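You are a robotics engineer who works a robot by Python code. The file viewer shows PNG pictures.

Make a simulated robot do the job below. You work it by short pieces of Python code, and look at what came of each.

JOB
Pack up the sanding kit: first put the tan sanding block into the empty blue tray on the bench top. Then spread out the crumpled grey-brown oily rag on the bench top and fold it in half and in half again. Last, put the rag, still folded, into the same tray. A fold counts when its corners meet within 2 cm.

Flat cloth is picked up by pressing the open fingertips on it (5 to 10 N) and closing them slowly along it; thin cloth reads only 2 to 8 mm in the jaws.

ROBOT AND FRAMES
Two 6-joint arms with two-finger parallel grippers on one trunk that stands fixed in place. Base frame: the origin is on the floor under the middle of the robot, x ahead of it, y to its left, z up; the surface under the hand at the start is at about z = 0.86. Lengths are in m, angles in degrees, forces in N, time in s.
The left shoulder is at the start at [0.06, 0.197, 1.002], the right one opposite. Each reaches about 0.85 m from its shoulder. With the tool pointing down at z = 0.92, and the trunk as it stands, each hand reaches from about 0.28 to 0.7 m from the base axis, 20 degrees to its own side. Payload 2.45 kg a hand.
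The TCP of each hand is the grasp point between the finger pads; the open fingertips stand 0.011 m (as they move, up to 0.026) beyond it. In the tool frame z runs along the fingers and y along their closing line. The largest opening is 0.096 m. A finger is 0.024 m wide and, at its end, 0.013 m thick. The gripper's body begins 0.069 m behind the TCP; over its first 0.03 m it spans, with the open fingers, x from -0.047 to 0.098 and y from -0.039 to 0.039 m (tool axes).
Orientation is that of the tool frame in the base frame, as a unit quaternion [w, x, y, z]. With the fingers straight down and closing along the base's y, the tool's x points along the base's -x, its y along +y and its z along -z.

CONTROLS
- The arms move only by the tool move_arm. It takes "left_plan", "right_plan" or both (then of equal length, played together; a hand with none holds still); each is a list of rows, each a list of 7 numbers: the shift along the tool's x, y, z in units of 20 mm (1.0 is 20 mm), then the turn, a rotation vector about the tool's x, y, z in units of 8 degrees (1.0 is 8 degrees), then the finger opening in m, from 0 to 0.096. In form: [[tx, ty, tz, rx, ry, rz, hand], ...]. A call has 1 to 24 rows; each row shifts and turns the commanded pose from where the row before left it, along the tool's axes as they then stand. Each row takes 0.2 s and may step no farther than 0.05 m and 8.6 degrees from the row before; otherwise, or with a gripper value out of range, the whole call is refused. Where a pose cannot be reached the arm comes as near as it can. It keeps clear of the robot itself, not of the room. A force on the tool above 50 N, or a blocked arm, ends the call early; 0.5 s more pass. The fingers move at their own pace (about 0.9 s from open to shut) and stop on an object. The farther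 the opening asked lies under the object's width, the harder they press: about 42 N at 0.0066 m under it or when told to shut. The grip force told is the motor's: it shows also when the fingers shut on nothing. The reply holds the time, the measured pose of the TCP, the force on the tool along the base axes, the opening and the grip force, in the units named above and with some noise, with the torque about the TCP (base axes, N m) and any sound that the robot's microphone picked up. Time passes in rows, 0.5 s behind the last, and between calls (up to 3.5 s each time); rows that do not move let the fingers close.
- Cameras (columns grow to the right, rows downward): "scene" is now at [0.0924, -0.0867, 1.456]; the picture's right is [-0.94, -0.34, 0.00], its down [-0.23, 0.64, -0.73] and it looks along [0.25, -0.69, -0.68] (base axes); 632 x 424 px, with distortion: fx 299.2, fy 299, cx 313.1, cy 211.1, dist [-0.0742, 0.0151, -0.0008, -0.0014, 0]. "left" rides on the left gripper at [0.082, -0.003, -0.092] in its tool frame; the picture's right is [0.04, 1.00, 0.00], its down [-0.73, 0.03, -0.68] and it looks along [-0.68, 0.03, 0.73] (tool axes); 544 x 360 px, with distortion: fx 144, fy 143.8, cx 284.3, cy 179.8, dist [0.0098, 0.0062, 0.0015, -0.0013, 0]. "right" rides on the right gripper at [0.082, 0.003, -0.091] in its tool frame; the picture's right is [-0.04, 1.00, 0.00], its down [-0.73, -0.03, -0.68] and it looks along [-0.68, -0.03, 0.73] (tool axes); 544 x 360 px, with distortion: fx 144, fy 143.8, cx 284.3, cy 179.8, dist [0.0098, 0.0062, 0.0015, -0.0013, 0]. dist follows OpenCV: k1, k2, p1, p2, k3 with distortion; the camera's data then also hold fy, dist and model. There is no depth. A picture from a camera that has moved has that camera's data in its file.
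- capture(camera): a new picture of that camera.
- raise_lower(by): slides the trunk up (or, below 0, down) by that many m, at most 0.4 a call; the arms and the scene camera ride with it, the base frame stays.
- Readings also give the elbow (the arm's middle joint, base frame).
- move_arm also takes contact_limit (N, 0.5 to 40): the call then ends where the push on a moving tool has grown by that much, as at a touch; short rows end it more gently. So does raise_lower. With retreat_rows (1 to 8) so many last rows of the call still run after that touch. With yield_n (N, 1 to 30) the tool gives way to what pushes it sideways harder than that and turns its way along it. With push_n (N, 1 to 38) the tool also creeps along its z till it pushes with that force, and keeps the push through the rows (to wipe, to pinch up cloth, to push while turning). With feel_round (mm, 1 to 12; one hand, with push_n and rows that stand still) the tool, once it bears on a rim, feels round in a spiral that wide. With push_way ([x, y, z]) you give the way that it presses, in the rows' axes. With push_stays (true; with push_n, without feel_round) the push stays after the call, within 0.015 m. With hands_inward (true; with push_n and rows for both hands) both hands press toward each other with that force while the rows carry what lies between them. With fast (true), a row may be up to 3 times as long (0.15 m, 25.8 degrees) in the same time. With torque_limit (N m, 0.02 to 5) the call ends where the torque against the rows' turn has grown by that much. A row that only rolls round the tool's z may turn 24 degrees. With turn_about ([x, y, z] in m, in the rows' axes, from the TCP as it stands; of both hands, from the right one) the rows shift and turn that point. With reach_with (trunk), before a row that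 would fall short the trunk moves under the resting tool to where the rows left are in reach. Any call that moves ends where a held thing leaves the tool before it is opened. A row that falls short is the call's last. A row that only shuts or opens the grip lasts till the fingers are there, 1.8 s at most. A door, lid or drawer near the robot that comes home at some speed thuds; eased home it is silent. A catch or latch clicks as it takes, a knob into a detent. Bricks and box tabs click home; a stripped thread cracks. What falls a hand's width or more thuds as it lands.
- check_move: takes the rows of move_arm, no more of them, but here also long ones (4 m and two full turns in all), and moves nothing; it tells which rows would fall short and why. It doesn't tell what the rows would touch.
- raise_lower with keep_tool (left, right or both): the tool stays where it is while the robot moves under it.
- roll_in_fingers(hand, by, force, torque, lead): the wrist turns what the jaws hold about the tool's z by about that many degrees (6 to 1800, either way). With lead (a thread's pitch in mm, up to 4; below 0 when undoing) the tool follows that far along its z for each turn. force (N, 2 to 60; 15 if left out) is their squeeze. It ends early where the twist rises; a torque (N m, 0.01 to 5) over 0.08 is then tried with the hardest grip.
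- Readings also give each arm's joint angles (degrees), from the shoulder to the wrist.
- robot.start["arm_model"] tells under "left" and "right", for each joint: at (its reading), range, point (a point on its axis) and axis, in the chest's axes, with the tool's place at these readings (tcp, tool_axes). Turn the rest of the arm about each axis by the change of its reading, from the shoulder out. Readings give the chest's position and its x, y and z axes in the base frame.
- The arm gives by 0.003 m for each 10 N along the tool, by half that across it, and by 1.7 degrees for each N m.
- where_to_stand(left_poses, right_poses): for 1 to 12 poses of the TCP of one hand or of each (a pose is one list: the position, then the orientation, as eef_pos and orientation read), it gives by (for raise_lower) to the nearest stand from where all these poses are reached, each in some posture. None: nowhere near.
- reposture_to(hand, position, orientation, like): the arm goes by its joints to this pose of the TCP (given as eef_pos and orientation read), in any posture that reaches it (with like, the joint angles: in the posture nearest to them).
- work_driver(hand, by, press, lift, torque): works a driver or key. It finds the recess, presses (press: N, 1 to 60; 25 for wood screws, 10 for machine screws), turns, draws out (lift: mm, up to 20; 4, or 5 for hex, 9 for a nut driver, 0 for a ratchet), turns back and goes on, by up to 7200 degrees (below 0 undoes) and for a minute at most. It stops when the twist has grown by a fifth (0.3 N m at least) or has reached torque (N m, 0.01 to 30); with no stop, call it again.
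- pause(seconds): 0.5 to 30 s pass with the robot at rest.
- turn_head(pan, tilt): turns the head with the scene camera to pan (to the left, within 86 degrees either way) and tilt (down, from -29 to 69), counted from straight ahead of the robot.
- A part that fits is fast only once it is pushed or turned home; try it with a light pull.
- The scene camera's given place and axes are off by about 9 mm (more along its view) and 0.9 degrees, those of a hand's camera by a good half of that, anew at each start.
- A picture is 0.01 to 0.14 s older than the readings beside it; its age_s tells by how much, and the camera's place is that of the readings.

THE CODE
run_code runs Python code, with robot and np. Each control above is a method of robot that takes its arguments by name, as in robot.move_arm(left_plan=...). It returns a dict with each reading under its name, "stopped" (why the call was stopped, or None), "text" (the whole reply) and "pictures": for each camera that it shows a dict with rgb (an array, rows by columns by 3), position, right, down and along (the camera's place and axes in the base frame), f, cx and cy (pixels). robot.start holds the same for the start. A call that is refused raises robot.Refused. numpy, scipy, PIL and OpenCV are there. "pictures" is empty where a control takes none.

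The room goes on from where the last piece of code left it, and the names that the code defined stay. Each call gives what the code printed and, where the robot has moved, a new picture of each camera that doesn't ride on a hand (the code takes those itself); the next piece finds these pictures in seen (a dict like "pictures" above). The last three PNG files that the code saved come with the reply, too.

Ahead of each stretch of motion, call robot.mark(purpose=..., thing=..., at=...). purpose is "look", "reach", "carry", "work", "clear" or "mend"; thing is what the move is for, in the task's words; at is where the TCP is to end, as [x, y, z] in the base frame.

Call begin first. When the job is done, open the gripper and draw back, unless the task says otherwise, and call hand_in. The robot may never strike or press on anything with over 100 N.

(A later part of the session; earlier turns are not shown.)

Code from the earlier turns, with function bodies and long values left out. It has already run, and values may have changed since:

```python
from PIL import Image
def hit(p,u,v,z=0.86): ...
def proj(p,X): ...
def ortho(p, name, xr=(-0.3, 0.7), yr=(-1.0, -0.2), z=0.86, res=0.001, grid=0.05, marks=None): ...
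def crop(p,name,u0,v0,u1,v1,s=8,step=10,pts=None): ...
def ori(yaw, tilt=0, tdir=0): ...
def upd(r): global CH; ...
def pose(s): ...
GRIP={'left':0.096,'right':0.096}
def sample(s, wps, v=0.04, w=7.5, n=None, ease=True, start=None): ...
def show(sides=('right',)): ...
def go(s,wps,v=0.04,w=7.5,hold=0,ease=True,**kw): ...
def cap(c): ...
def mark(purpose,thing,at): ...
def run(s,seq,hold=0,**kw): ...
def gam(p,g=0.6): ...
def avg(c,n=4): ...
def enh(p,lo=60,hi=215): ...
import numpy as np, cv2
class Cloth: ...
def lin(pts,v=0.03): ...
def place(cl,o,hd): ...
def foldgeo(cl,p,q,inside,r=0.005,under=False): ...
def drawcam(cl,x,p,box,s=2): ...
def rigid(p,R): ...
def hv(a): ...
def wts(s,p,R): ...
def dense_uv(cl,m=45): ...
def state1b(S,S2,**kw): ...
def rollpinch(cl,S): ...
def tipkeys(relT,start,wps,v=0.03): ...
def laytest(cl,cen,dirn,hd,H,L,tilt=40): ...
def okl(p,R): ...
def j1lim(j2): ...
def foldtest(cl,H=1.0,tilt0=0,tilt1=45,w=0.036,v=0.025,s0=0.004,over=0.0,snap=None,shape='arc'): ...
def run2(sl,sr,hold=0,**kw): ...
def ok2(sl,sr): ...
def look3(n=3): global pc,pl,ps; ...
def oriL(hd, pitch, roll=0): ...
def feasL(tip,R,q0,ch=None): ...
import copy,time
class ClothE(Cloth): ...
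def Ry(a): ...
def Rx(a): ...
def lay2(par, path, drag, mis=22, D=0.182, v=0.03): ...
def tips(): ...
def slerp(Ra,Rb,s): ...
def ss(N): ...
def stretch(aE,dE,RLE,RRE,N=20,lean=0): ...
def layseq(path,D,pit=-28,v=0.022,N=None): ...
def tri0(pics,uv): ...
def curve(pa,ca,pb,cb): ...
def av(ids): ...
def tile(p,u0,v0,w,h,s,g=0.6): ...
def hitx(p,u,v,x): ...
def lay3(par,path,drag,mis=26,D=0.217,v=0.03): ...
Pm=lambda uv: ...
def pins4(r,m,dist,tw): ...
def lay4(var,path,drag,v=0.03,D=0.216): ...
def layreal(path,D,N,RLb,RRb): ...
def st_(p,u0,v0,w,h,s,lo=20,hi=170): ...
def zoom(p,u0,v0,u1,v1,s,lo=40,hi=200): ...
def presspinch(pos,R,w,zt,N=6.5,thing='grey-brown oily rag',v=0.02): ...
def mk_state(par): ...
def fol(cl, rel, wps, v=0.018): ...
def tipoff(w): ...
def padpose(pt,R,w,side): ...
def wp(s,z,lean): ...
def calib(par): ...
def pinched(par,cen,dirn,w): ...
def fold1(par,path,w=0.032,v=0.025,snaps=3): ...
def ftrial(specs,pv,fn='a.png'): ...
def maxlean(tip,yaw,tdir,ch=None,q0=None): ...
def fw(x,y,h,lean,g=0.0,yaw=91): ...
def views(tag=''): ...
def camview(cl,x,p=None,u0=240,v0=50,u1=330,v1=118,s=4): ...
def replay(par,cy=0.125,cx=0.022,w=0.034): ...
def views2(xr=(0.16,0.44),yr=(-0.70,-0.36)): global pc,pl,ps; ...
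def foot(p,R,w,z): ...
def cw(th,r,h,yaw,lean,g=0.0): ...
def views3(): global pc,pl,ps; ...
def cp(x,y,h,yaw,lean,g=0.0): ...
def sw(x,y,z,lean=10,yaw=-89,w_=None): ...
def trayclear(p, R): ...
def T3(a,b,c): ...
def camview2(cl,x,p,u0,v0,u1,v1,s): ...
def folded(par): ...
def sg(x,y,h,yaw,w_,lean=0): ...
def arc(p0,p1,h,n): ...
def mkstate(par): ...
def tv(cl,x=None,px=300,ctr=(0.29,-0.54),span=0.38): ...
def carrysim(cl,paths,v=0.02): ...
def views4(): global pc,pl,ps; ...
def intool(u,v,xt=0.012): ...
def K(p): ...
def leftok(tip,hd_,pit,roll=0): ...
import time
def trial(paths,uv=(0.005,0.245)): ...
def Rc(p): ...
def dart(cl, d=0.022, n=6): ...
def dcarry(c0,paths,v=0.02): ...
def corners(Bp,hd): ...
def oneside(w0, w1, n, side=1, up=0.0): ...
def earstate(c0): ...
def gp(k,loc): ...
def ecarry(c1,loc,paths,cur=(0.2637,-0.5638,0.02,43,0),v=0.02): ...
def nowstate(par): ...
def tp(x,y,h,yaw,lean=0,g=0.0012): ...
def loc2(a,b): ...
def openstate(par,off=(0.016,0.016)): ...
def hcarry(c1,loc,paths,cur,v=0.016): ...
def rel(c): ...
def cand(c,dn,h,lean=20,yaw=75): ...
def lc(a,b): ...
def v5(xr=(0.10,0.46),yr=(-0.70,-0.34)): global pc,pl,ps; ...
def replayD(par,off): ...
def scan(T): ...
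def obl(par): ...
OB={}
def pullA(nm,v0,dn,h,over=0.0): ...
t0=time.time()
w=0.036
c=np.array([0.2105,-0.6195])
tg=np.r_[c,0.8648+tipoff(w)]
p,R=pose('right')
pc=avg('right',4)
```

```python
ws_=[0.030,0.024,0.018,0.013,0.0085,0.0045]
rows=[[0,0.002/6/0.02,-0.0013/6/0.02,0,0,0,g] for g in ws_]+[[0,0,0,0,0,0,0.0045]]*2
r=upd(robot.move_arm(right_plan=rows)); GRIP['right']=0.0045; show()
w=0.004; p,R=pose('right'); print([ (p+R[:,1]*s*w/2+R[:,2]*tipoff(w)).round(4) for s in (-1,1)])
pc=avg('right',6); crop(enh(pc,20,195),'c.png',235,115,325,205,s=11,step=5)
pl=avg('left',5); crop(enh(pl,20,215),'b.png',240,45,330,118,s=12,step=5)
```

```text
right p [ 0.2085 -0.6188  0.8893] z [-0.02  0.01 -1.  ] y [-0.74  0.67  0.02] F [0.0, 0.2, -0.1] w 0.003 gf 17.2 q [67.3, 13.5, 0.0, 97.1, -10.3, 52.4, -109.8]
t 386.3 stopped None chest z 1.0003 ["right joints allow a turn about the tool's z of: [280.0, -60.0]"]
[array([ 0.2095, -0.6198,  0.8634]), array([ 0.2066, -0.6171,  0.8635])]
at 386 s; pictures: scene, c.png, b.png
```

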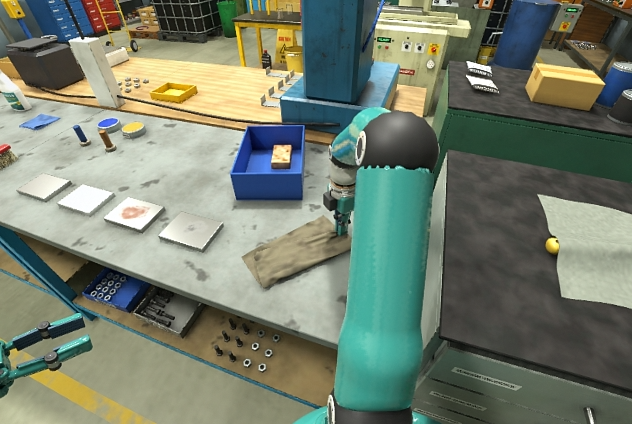

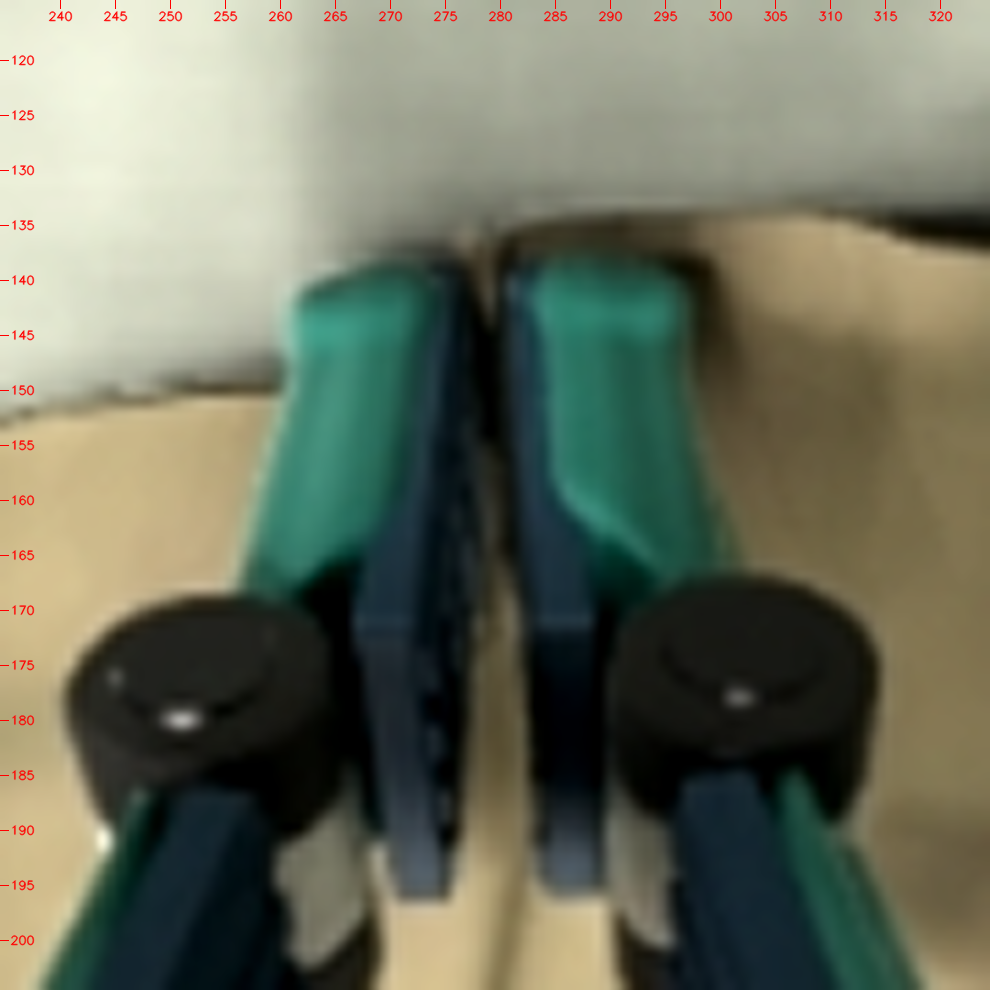

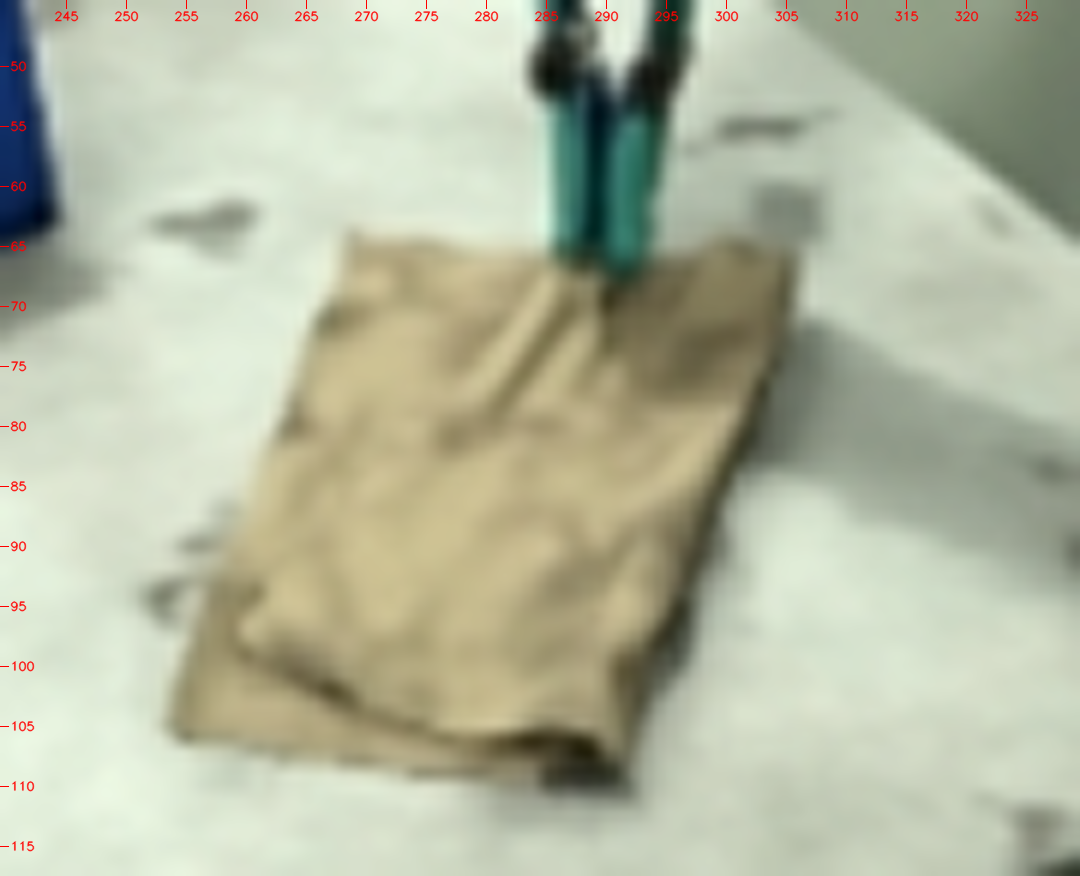

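```python
Bc=np.array([0.277,-0.665]); hd=-35; e=np.array([np.cos(np.radians(hd)),np.sin(np.radians(hd))]); n=np.array([-e[1],e[0]])
def lb(a,b): return Bc+a*e+b*n
G=0.0045
wps=[tp(*lb(-0.074,0.012),0.02,50,2,G),tp(*lb(-0.052,0.028),0.032,53,5,G),tp(*lb(-0.024,0.03),0.026,55,6,G)]
seq=sample('right',wps,v=0.009)
mark('work','grey-brown oily rag',wps[-1][0])
r=run('right',seq)
pc=avg('right',3); crop(gam(pc,0.7),'c.png',190,90,410,260,s=5,step=10)
pl=avg('left',5); crop(enh(pl,20,215),'b.png',240,45,330,118,s=12,step=5)
ps=avg('scene',2); ortho(ps,'a.png',xr=(0.10,0.46),yr=(-0.70,-0.34),z=0.862,res=0.0004,grid=0.02);
```

```text
right p [ 0.2763 -0.628   0.9148] z [-0.08  0.06 -0.99] y [-0.82  0.57  0.1 ] F [-0.3, 0.5, 0.0] w 0.003 gf 17.4 q [57.8, 21.0, 0.0, 80.4, -13.8, 67.6, -108.1]
t 389.0 stopped None chest z 1.0003 ["right joints allow a turn about the tool's z of: [280.0, -60.0]"]
at 389 s; pictures: scene, c.png, b.png, a.png
```

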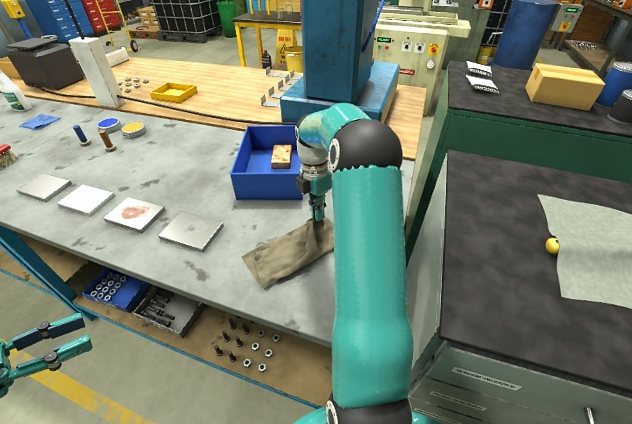

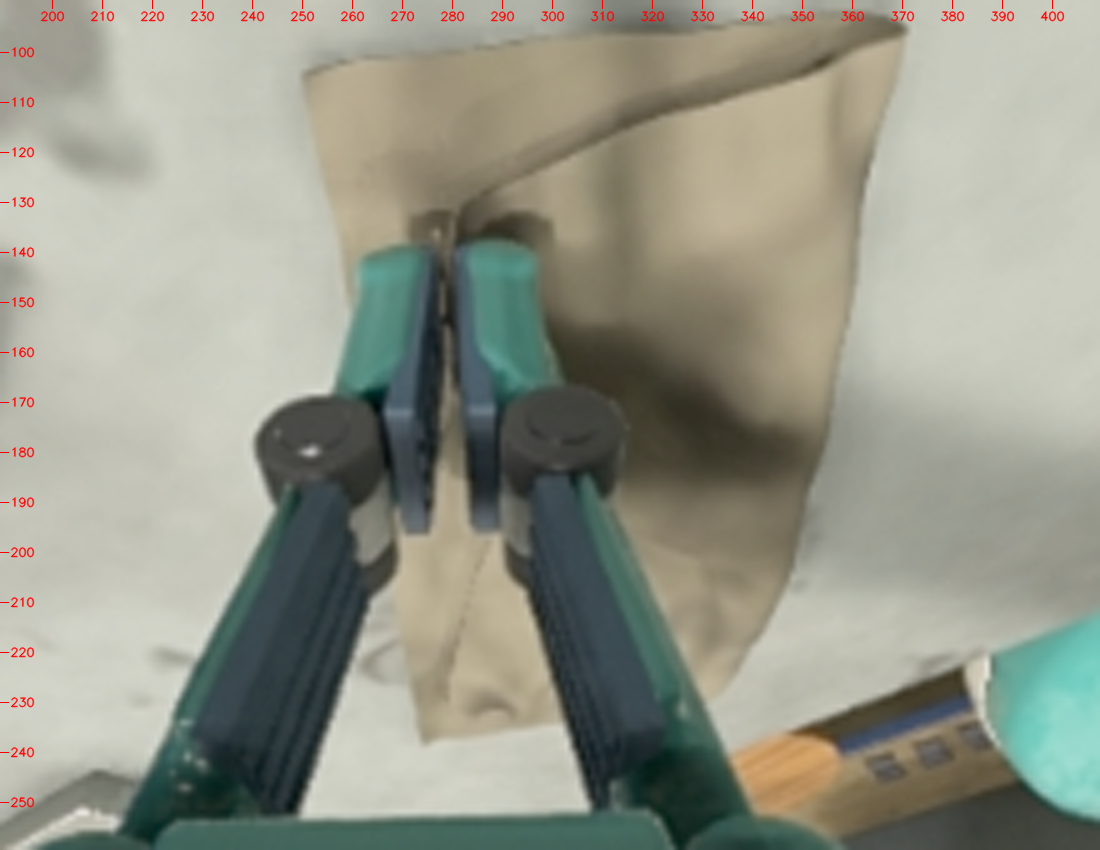

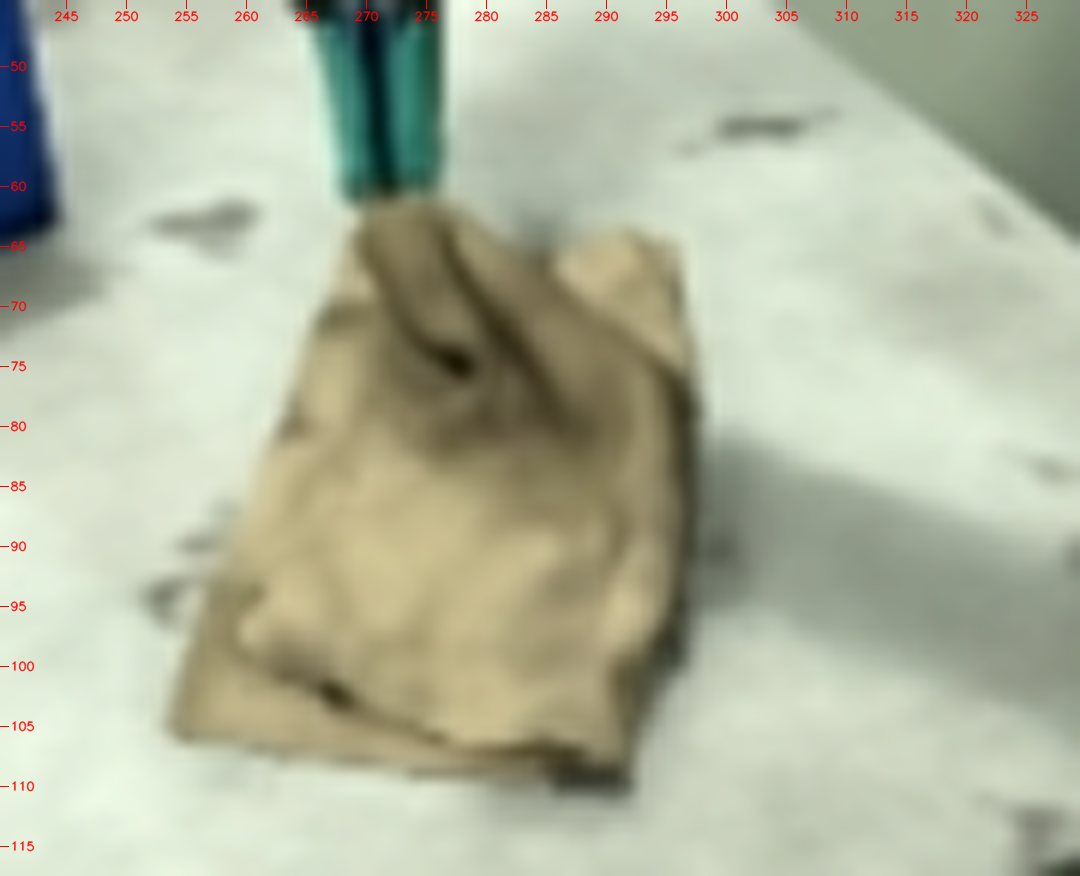

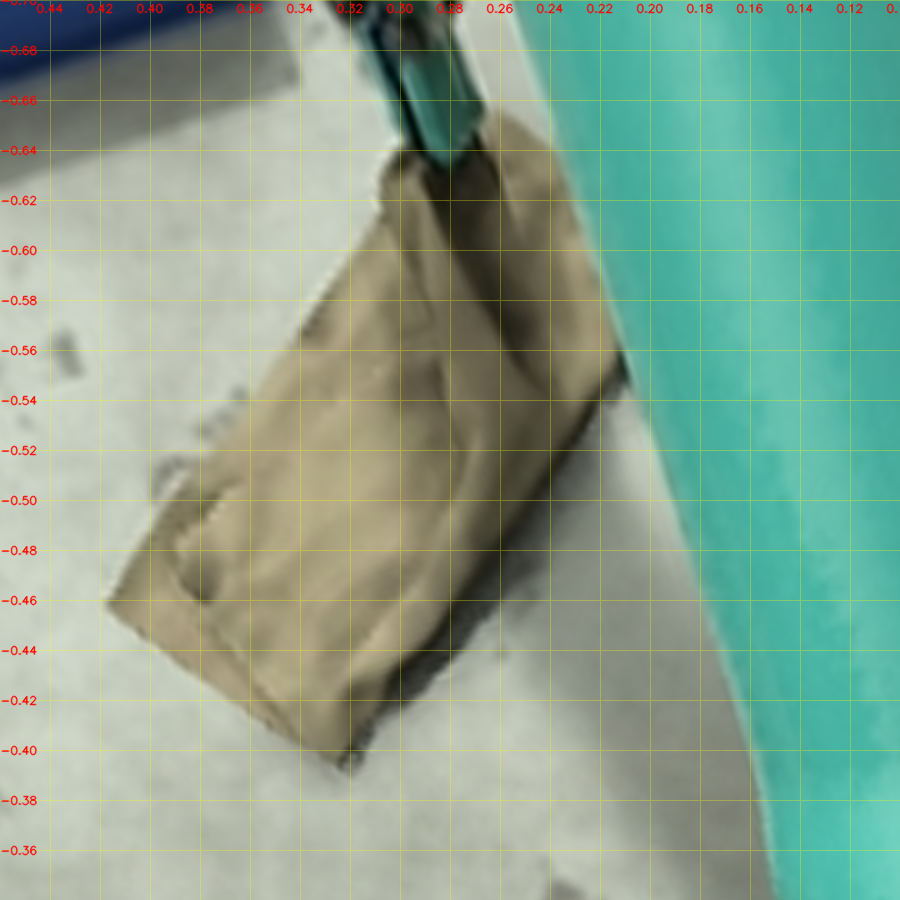

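```python
wps=[tp(*lb(-0.019,0.011),0.012,55,4,G)]
seq=sample('right',wps,v=0.006)
mark('work','grey-brown oily rag',wps[-1][0])
r=run('right',seq)
def v6(box=(190,90,410,260)):
    global pc,pl,ps
    pc=avg('right',3); crop(gam(pc,0.7),'c.png',*box,s=5,step=10)
    pl=avg('left',6); crop(enh(pl,20,215),'b.png',240,45,330,118,s=12,step=5)
    ps=avg('scene',3); ortho(ps,'a.png',xr=(0.12,0.46),yr=(-0.70,-0.36),z=0.862,res=0.00035,grid=0.02)
v6()
```

```text
right p [ 0.2681 -0.6477  0.8969] z [-0.06  0.04 -1.  ] y [-0.82  0.57  0.07] F [-0.1, -0.3, -0.1] w 0.003 gf 18.2 q [60.5, 22.6, 0.0, 80.1, -12.8, 63.5, -110.6]
t 390.6 stopped None chest z 1.0003 ["right joints allow a turn about the tool's z of: [280.0, -60.0]"]
at 391 s; pictures: scene, c.png, b.png, a.png
```

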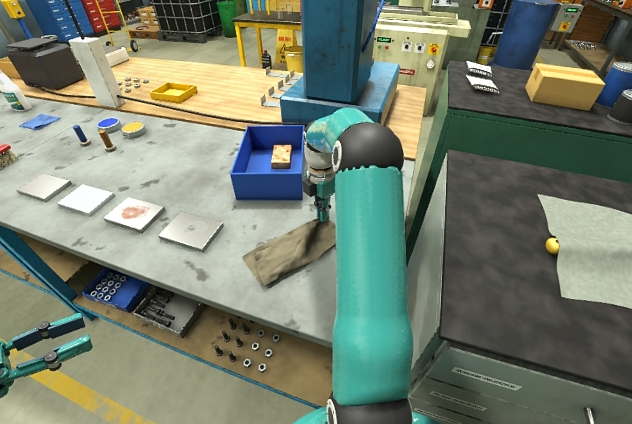

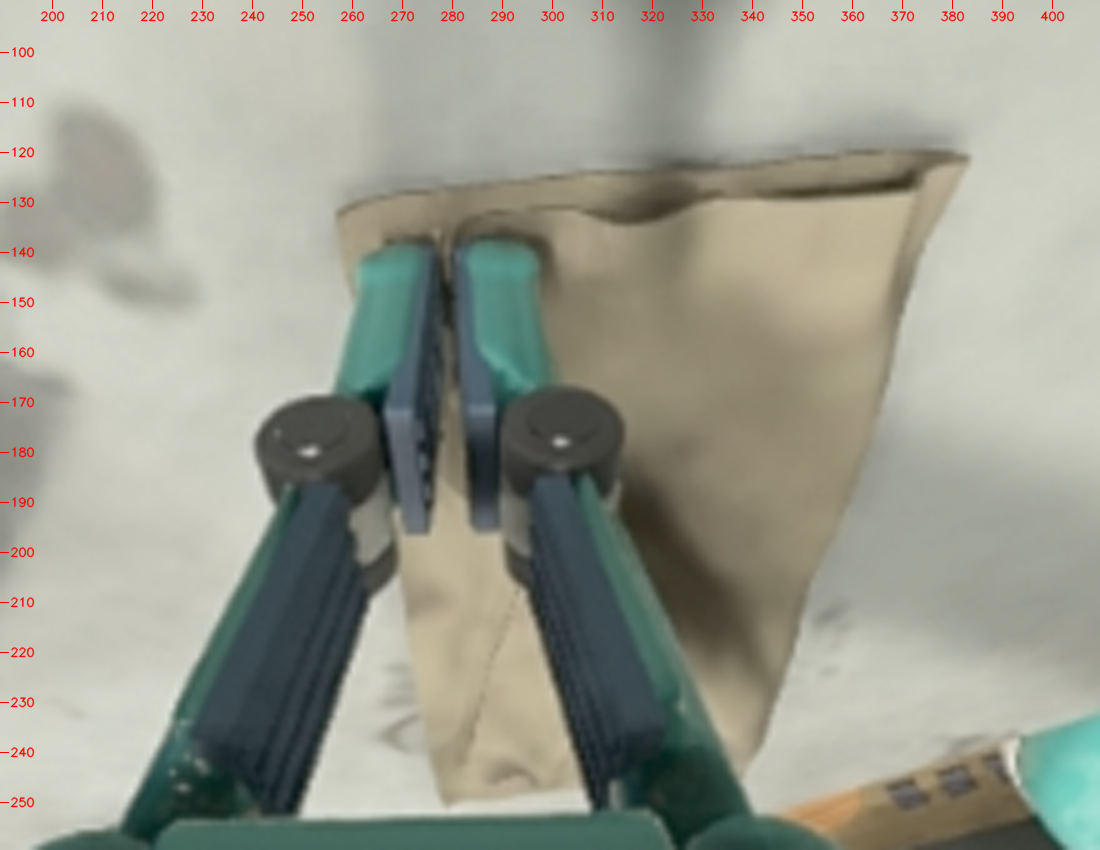

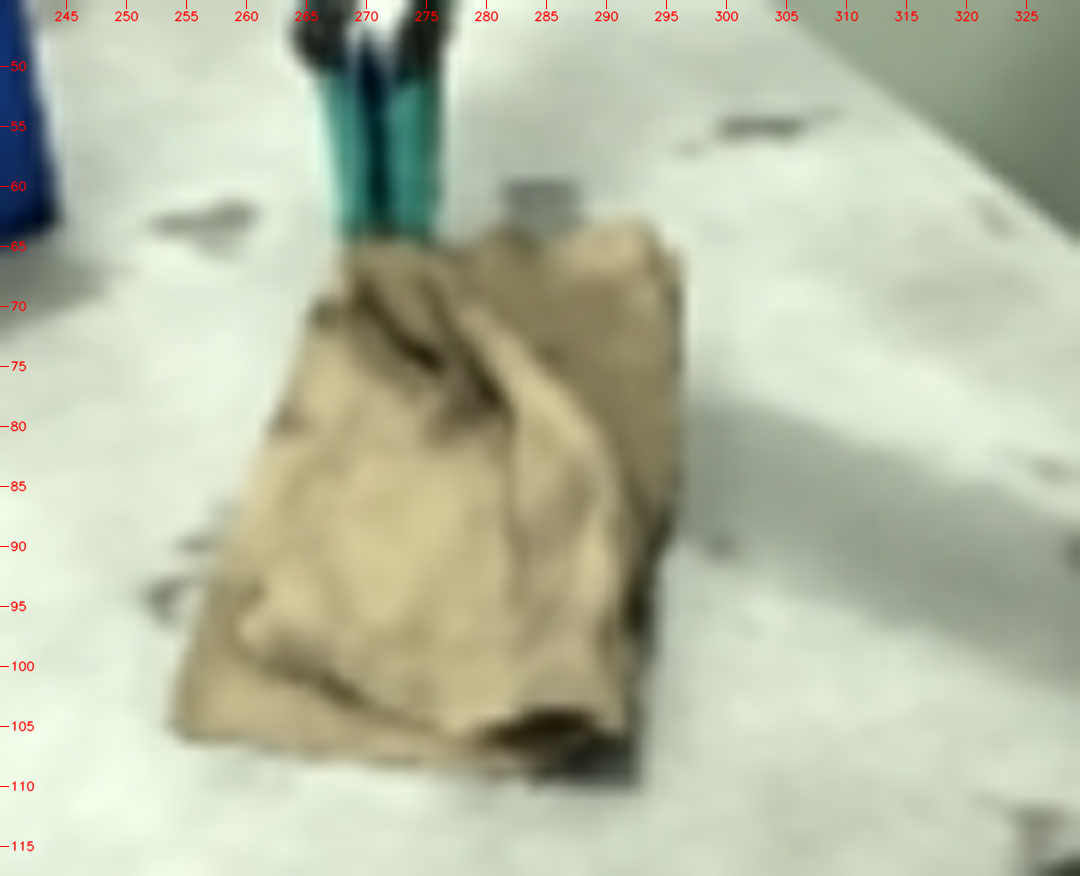

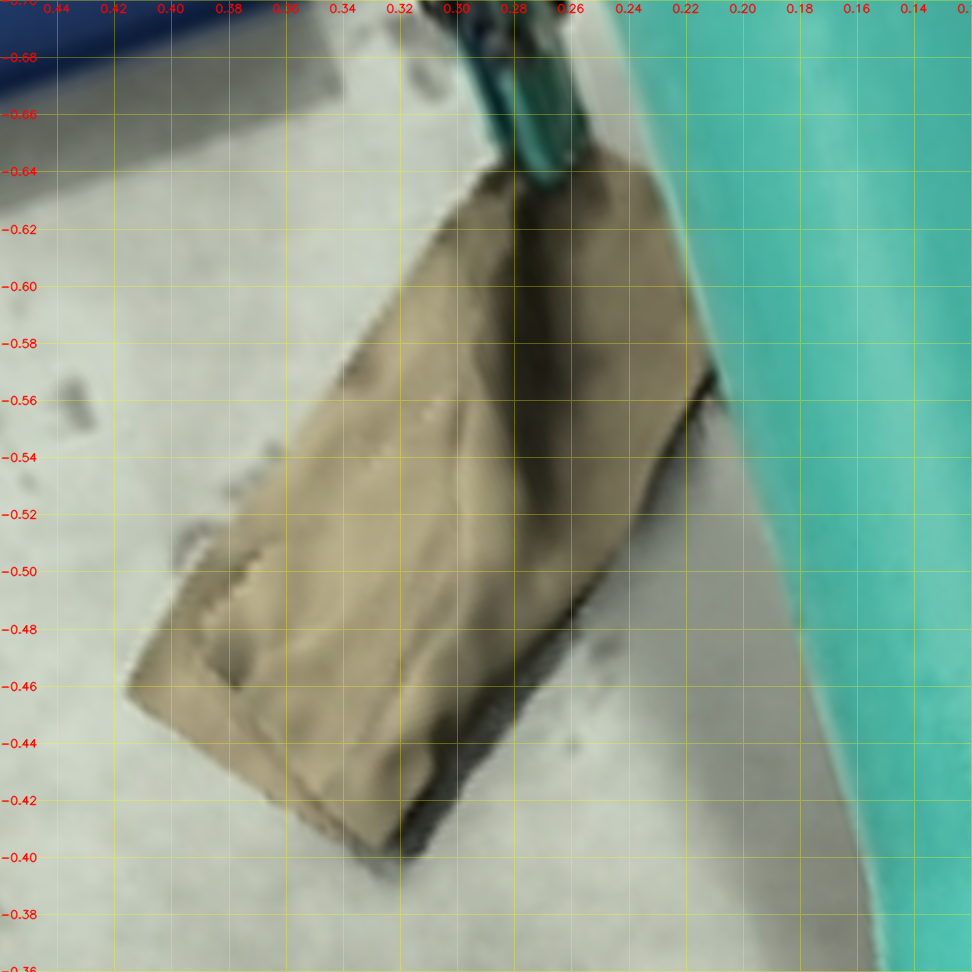

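```python
mark('clear','grey-brown oily rag',[0.277,-0.65,0.917])
rows=[[0,-0.2,0.0,0,0,0,0.012],[0,-0.25,0.0,0,0,0,0.024],[0,0,0,0,0,0,0.024],[0,0,0,0,0,0,0.024]]
r=upd(robot.move_arm(right_plan=rows)); GRIP['right']=0.024; show()
pcx=avg('right',2); crop(gam(pcx,0.7),'d.png',220,100,350,210,s=8,step=10)
p,R=pose('right')
r=go('right',[(p+np.array([0.002,0.004,0.02]),R,0.028)],v=0.008)
pc=avg('right',4); crop(gam(pc,0.7),'c.png',220,90,380,250,s=7,step=10)
pl=avg('left',6); crop(enh(pl,20,215),'b.png',240,45,330,118,s=12,step=5)
```

```text
right p [ 0.2755 -0.6521  0.8957] z [-0.06  0.04 -1.  ] y [-0.82  0.57  0.07] F [-0.6, -0.2, 0.4] w 0.0242 gf 0.0 q [60.0, 24.0, 0.0, 77.7, -12.9, 64.7, -110.3]
t 391.5 stopped None chest z 1.0003 ["right joints allow a turn about the tool's z of: [280.0, -60.0]"]
right p [ 0.2791 -0.6492  0.9164] z [-0.06  0.04 -1.  ] y [-0.82  0.57  0.07] F [-0.7, -0.3, 0.6] w 0.0271 gf 0.0 q [59.0, 22.5, 0.0, 76.4, -12.9, 67.6, -109.9]
t 392.8 stopped None chest z 1.0003 ["right joints allow a turn about the tool's z of: [280.0, -60.0]"]
at 393 s; pictures: scene, d.png, c.png, b.png
```

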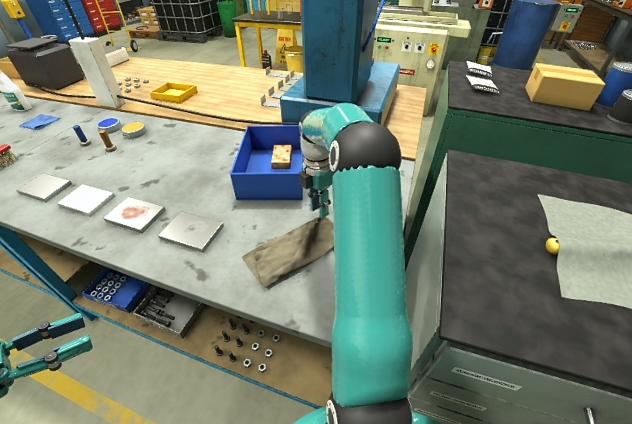

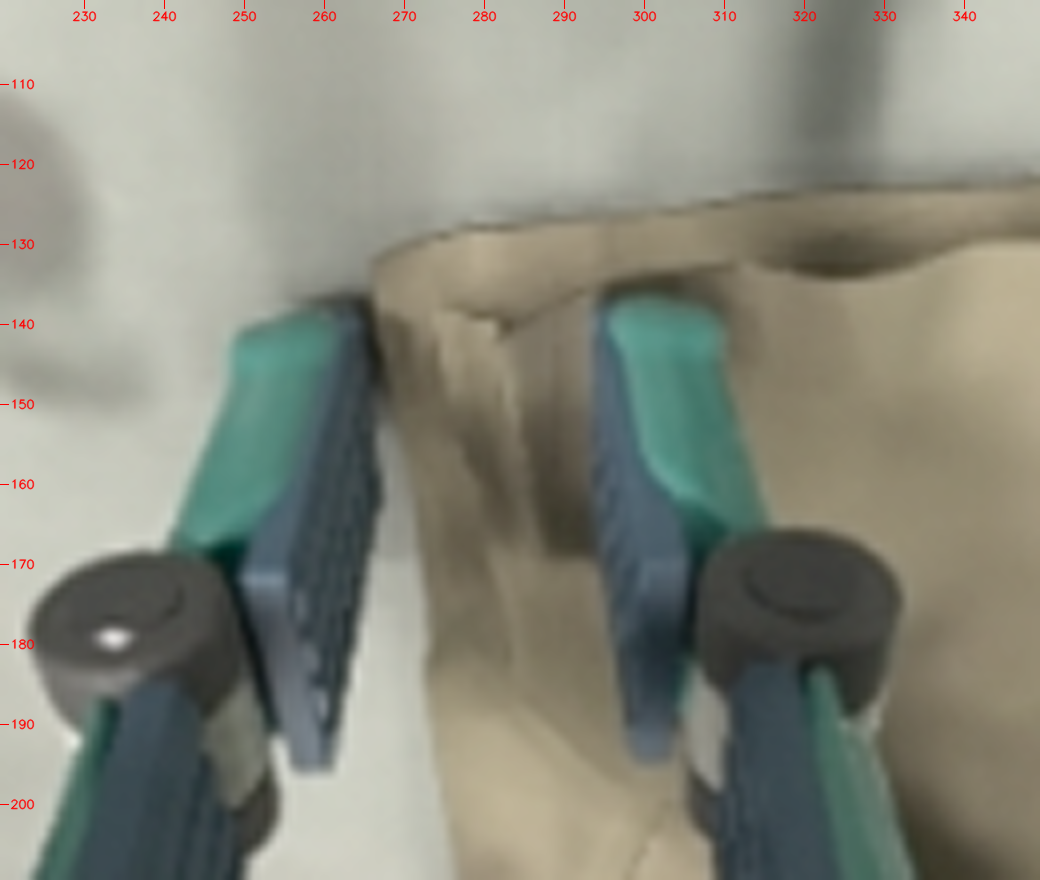

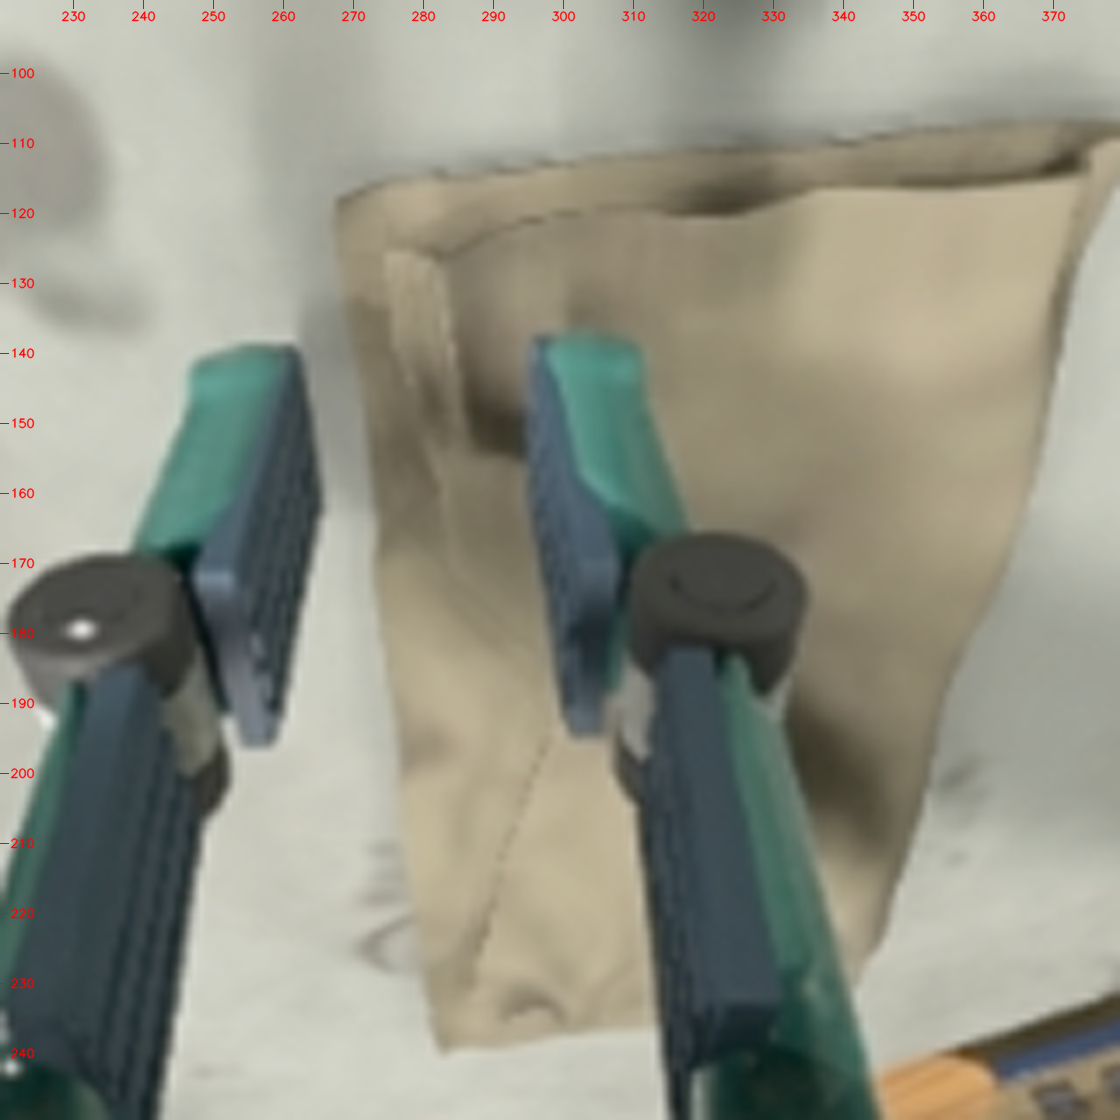

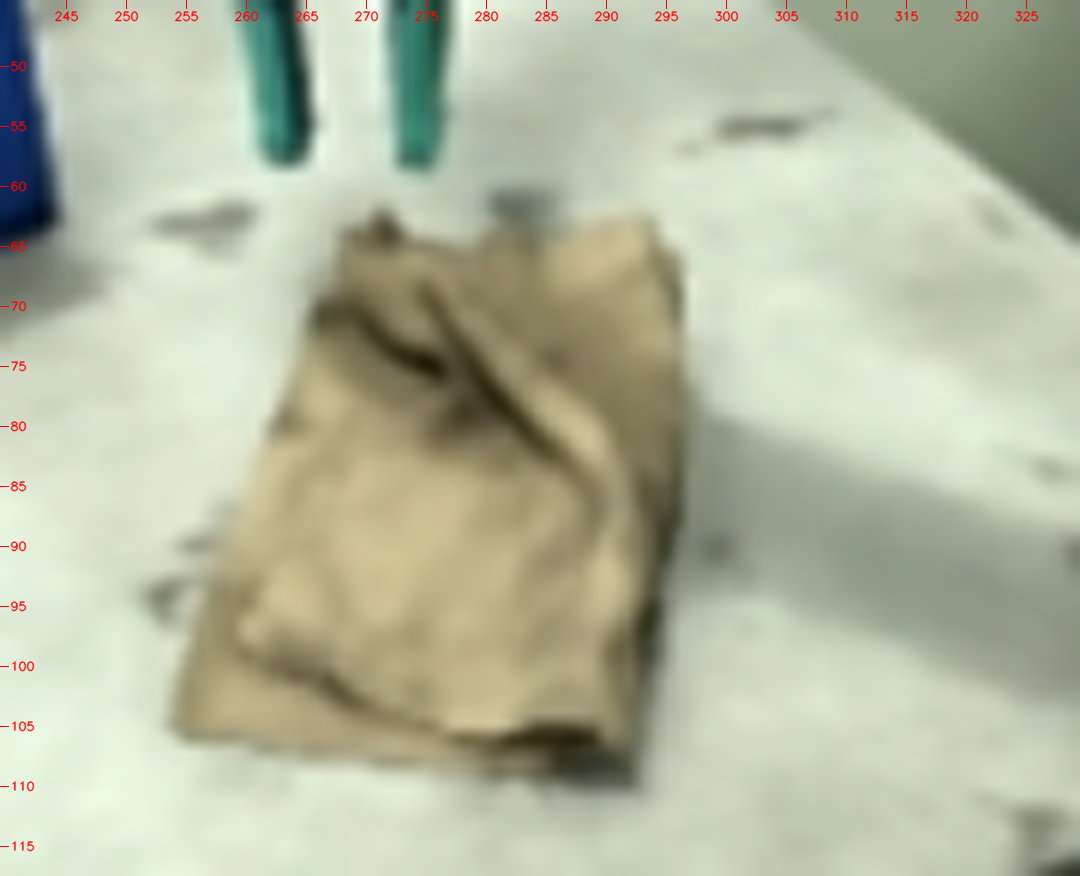

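```python
print('A',hit(pc,275,125,0.864),'B',hit(pc,267.5,118,0.860))
Dp=np.array([0.3915,-0.478]); u=np.array([np.cos(np.radians(176)),np.sin(np.radians(176))])
w=0.046; R=ori(86,1.0,176); c=Dp+u*(w/2-0.007)
tg=np.r_[c,0.877+tipoff(w)]
mark('reach','grey-brown oily rag',tg)
r=go('right',[((0.325,-0.565,0.925),ori(70,3,160),0.038),(tg+[-0.006,-0.012,0.008],ori(84,1,174),w),(tg,R,w)],v=0.03)
pc=avg('right',8); crop(gam(pc,0.7),'c.png',200,80,360,210,s=7,step=10,pts=proj(pc,[[Dp[0],Dp[1],0.864]]))
p,R=pose('right'); print([ (p+R[:,1]*s*w/2+R[:,2]*tipoff(w)).round(4) for s in (-1,1)])
```

```text
A [ 0.27311048 -0.65832511  0.864     ] B [ 0.27530233 -0.66660557  0.86      ]
right p [ 0.3741 -0.4772  0.9013] z [-0.02  0.01 -1.  ] y [-1.    0.07  0.02] F [0.7, 0.7, 0.0] w 0.0458 gf 0.1 q [35.0, 14.7, 0.0, 103.4, -20.8, 52.9, -109.6]
t 395.0 stopped None chest z 1.0003 ["right joints allow a turn about the tool's z of: [280.0, -60.0]"]
[array([ 0.3967, -0.4786,  0.8777]), array([ 0.3508, -0.4755,  0.8784])]
at 395 s; pictures: scene, c.png
```

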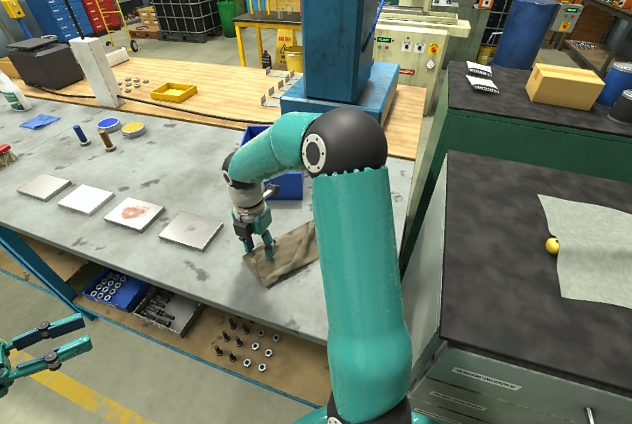

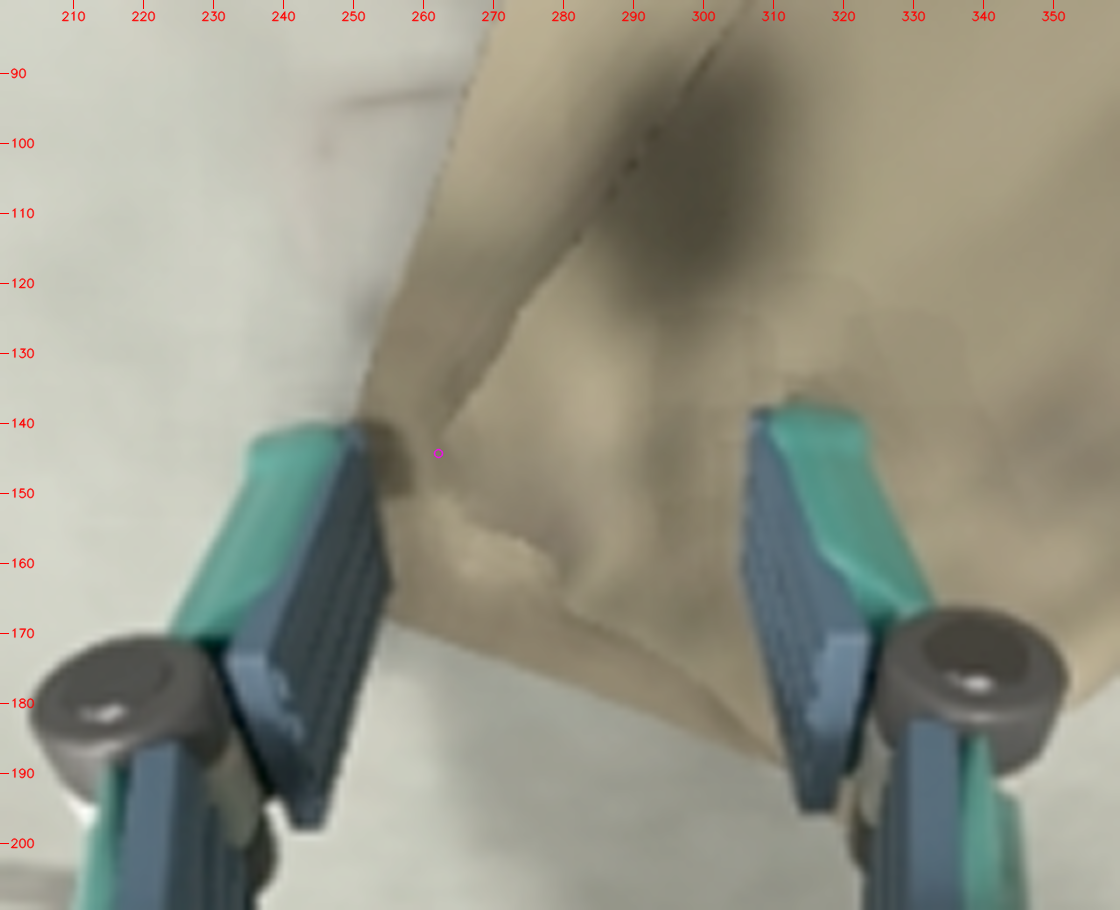

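```python
p,R=pose('right'); tg=p+np.array([0.0015,0,-0.0141])
mark('reach','grey-brown oily rag',[0.371,-0.477,0.889])
r=go('right',[(tg,R,0.046)],v=0.005)
p,R=pose('right'); print([ (p+R[:,1]*s*w/2+R[:,2]*tipoff(w)).round(4) for s in (-1,1)])
dz=(p+R[:,2]*tipoff(w)-R[:,1]*w/2)[2]-0.8636
rows=oneside(0.046,0.026,5,up=-np.clip(dz,-0.002,0.002))
r=upd(robot.move_arm(right_plan=rows)); GRIP['right']=0.026; show()
w=0.026; p,R=pose('right'); print([ (p+R[:,1]*s*w/2+R[:,2]*tipoff(w)).round(4) for s in (-1,1)])
pc=avg('right',6); crop(gam(pc,0.7),'c.png',220,95,340,205,s=9,step=10)
```

```text
right p [ 0.3773 -0.4762  0.8873] z [-0.01  0.01 -1.  ] y [-1.    0.07  0.01] F [-0.2, 0.9, -0.5] w 0.0458 gf 0.0 q [35.4, 16.2, 0.0, 104.2, -21.3, 50.7, -109.0]
t 396.1 stopped None chest z 1.0003 ["right joints allow a turn about the tool's z of: [280.0, -60.0]"]
[array([ 0.3999, -0.4776,  0.8637]), array([ 0.354 , -0.4744,  0.8643])]
right p [ 0.3652 -0.4752  0.8887] z [-0.01  0.01 -1.  ] y [-1.    0.07  0.01] F [-1.2, 0.0, 0.2] w 0.0251 gf 0.2 q [36.1, 14.6, 0.0, 106.3, -21.4, 49.9, -109.4]
t 397.4 stopped None chest z 1.0003 ["right joints allow a turn about the tool's z of: [280.0, -60.0]"]
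[array([ 0.3778, -0.4759,  0.8636]), array([ 0.3519, -0.4741,  0.8639])]
at 397 s; pictures: scene, c.png
```

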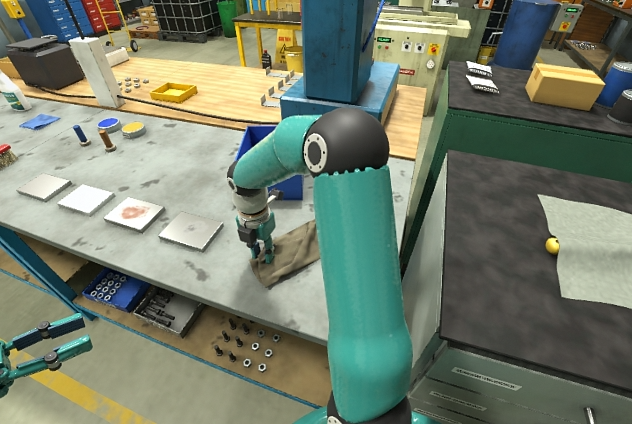

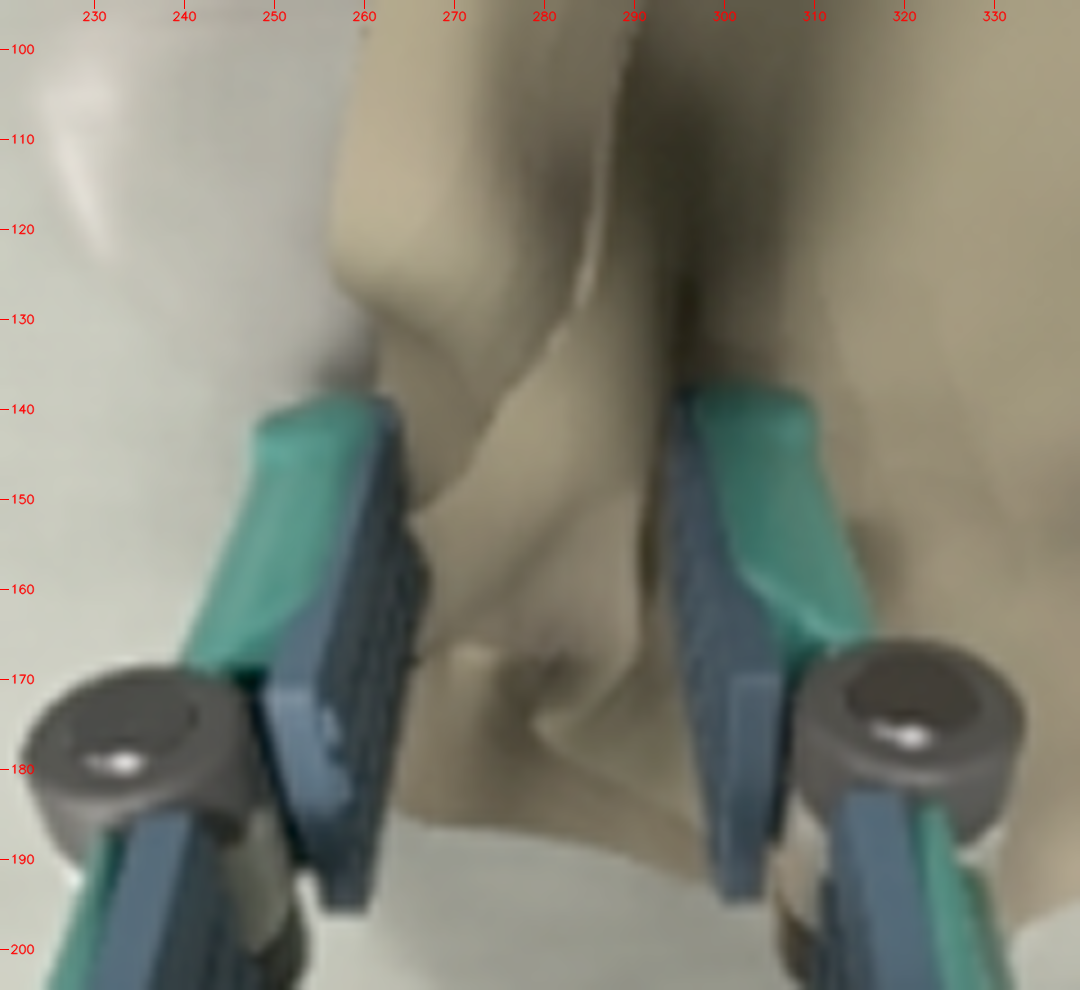

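```python
pc=avg('right',10); crop(enh(pc,20,200),'c.png',220,60,340,205,s=8,step=10)
pl=avg('left',8); crop(enh(pl,10,205),'b.png',245,70,300,118,s=18,step=5)
ps=avg('scene',4); crop(enh(ps,10,205),'a.png',235,225,305,295,s=13,step=5)
```

```text
at 397 s; pictures: c.png, b.png, a.png
```

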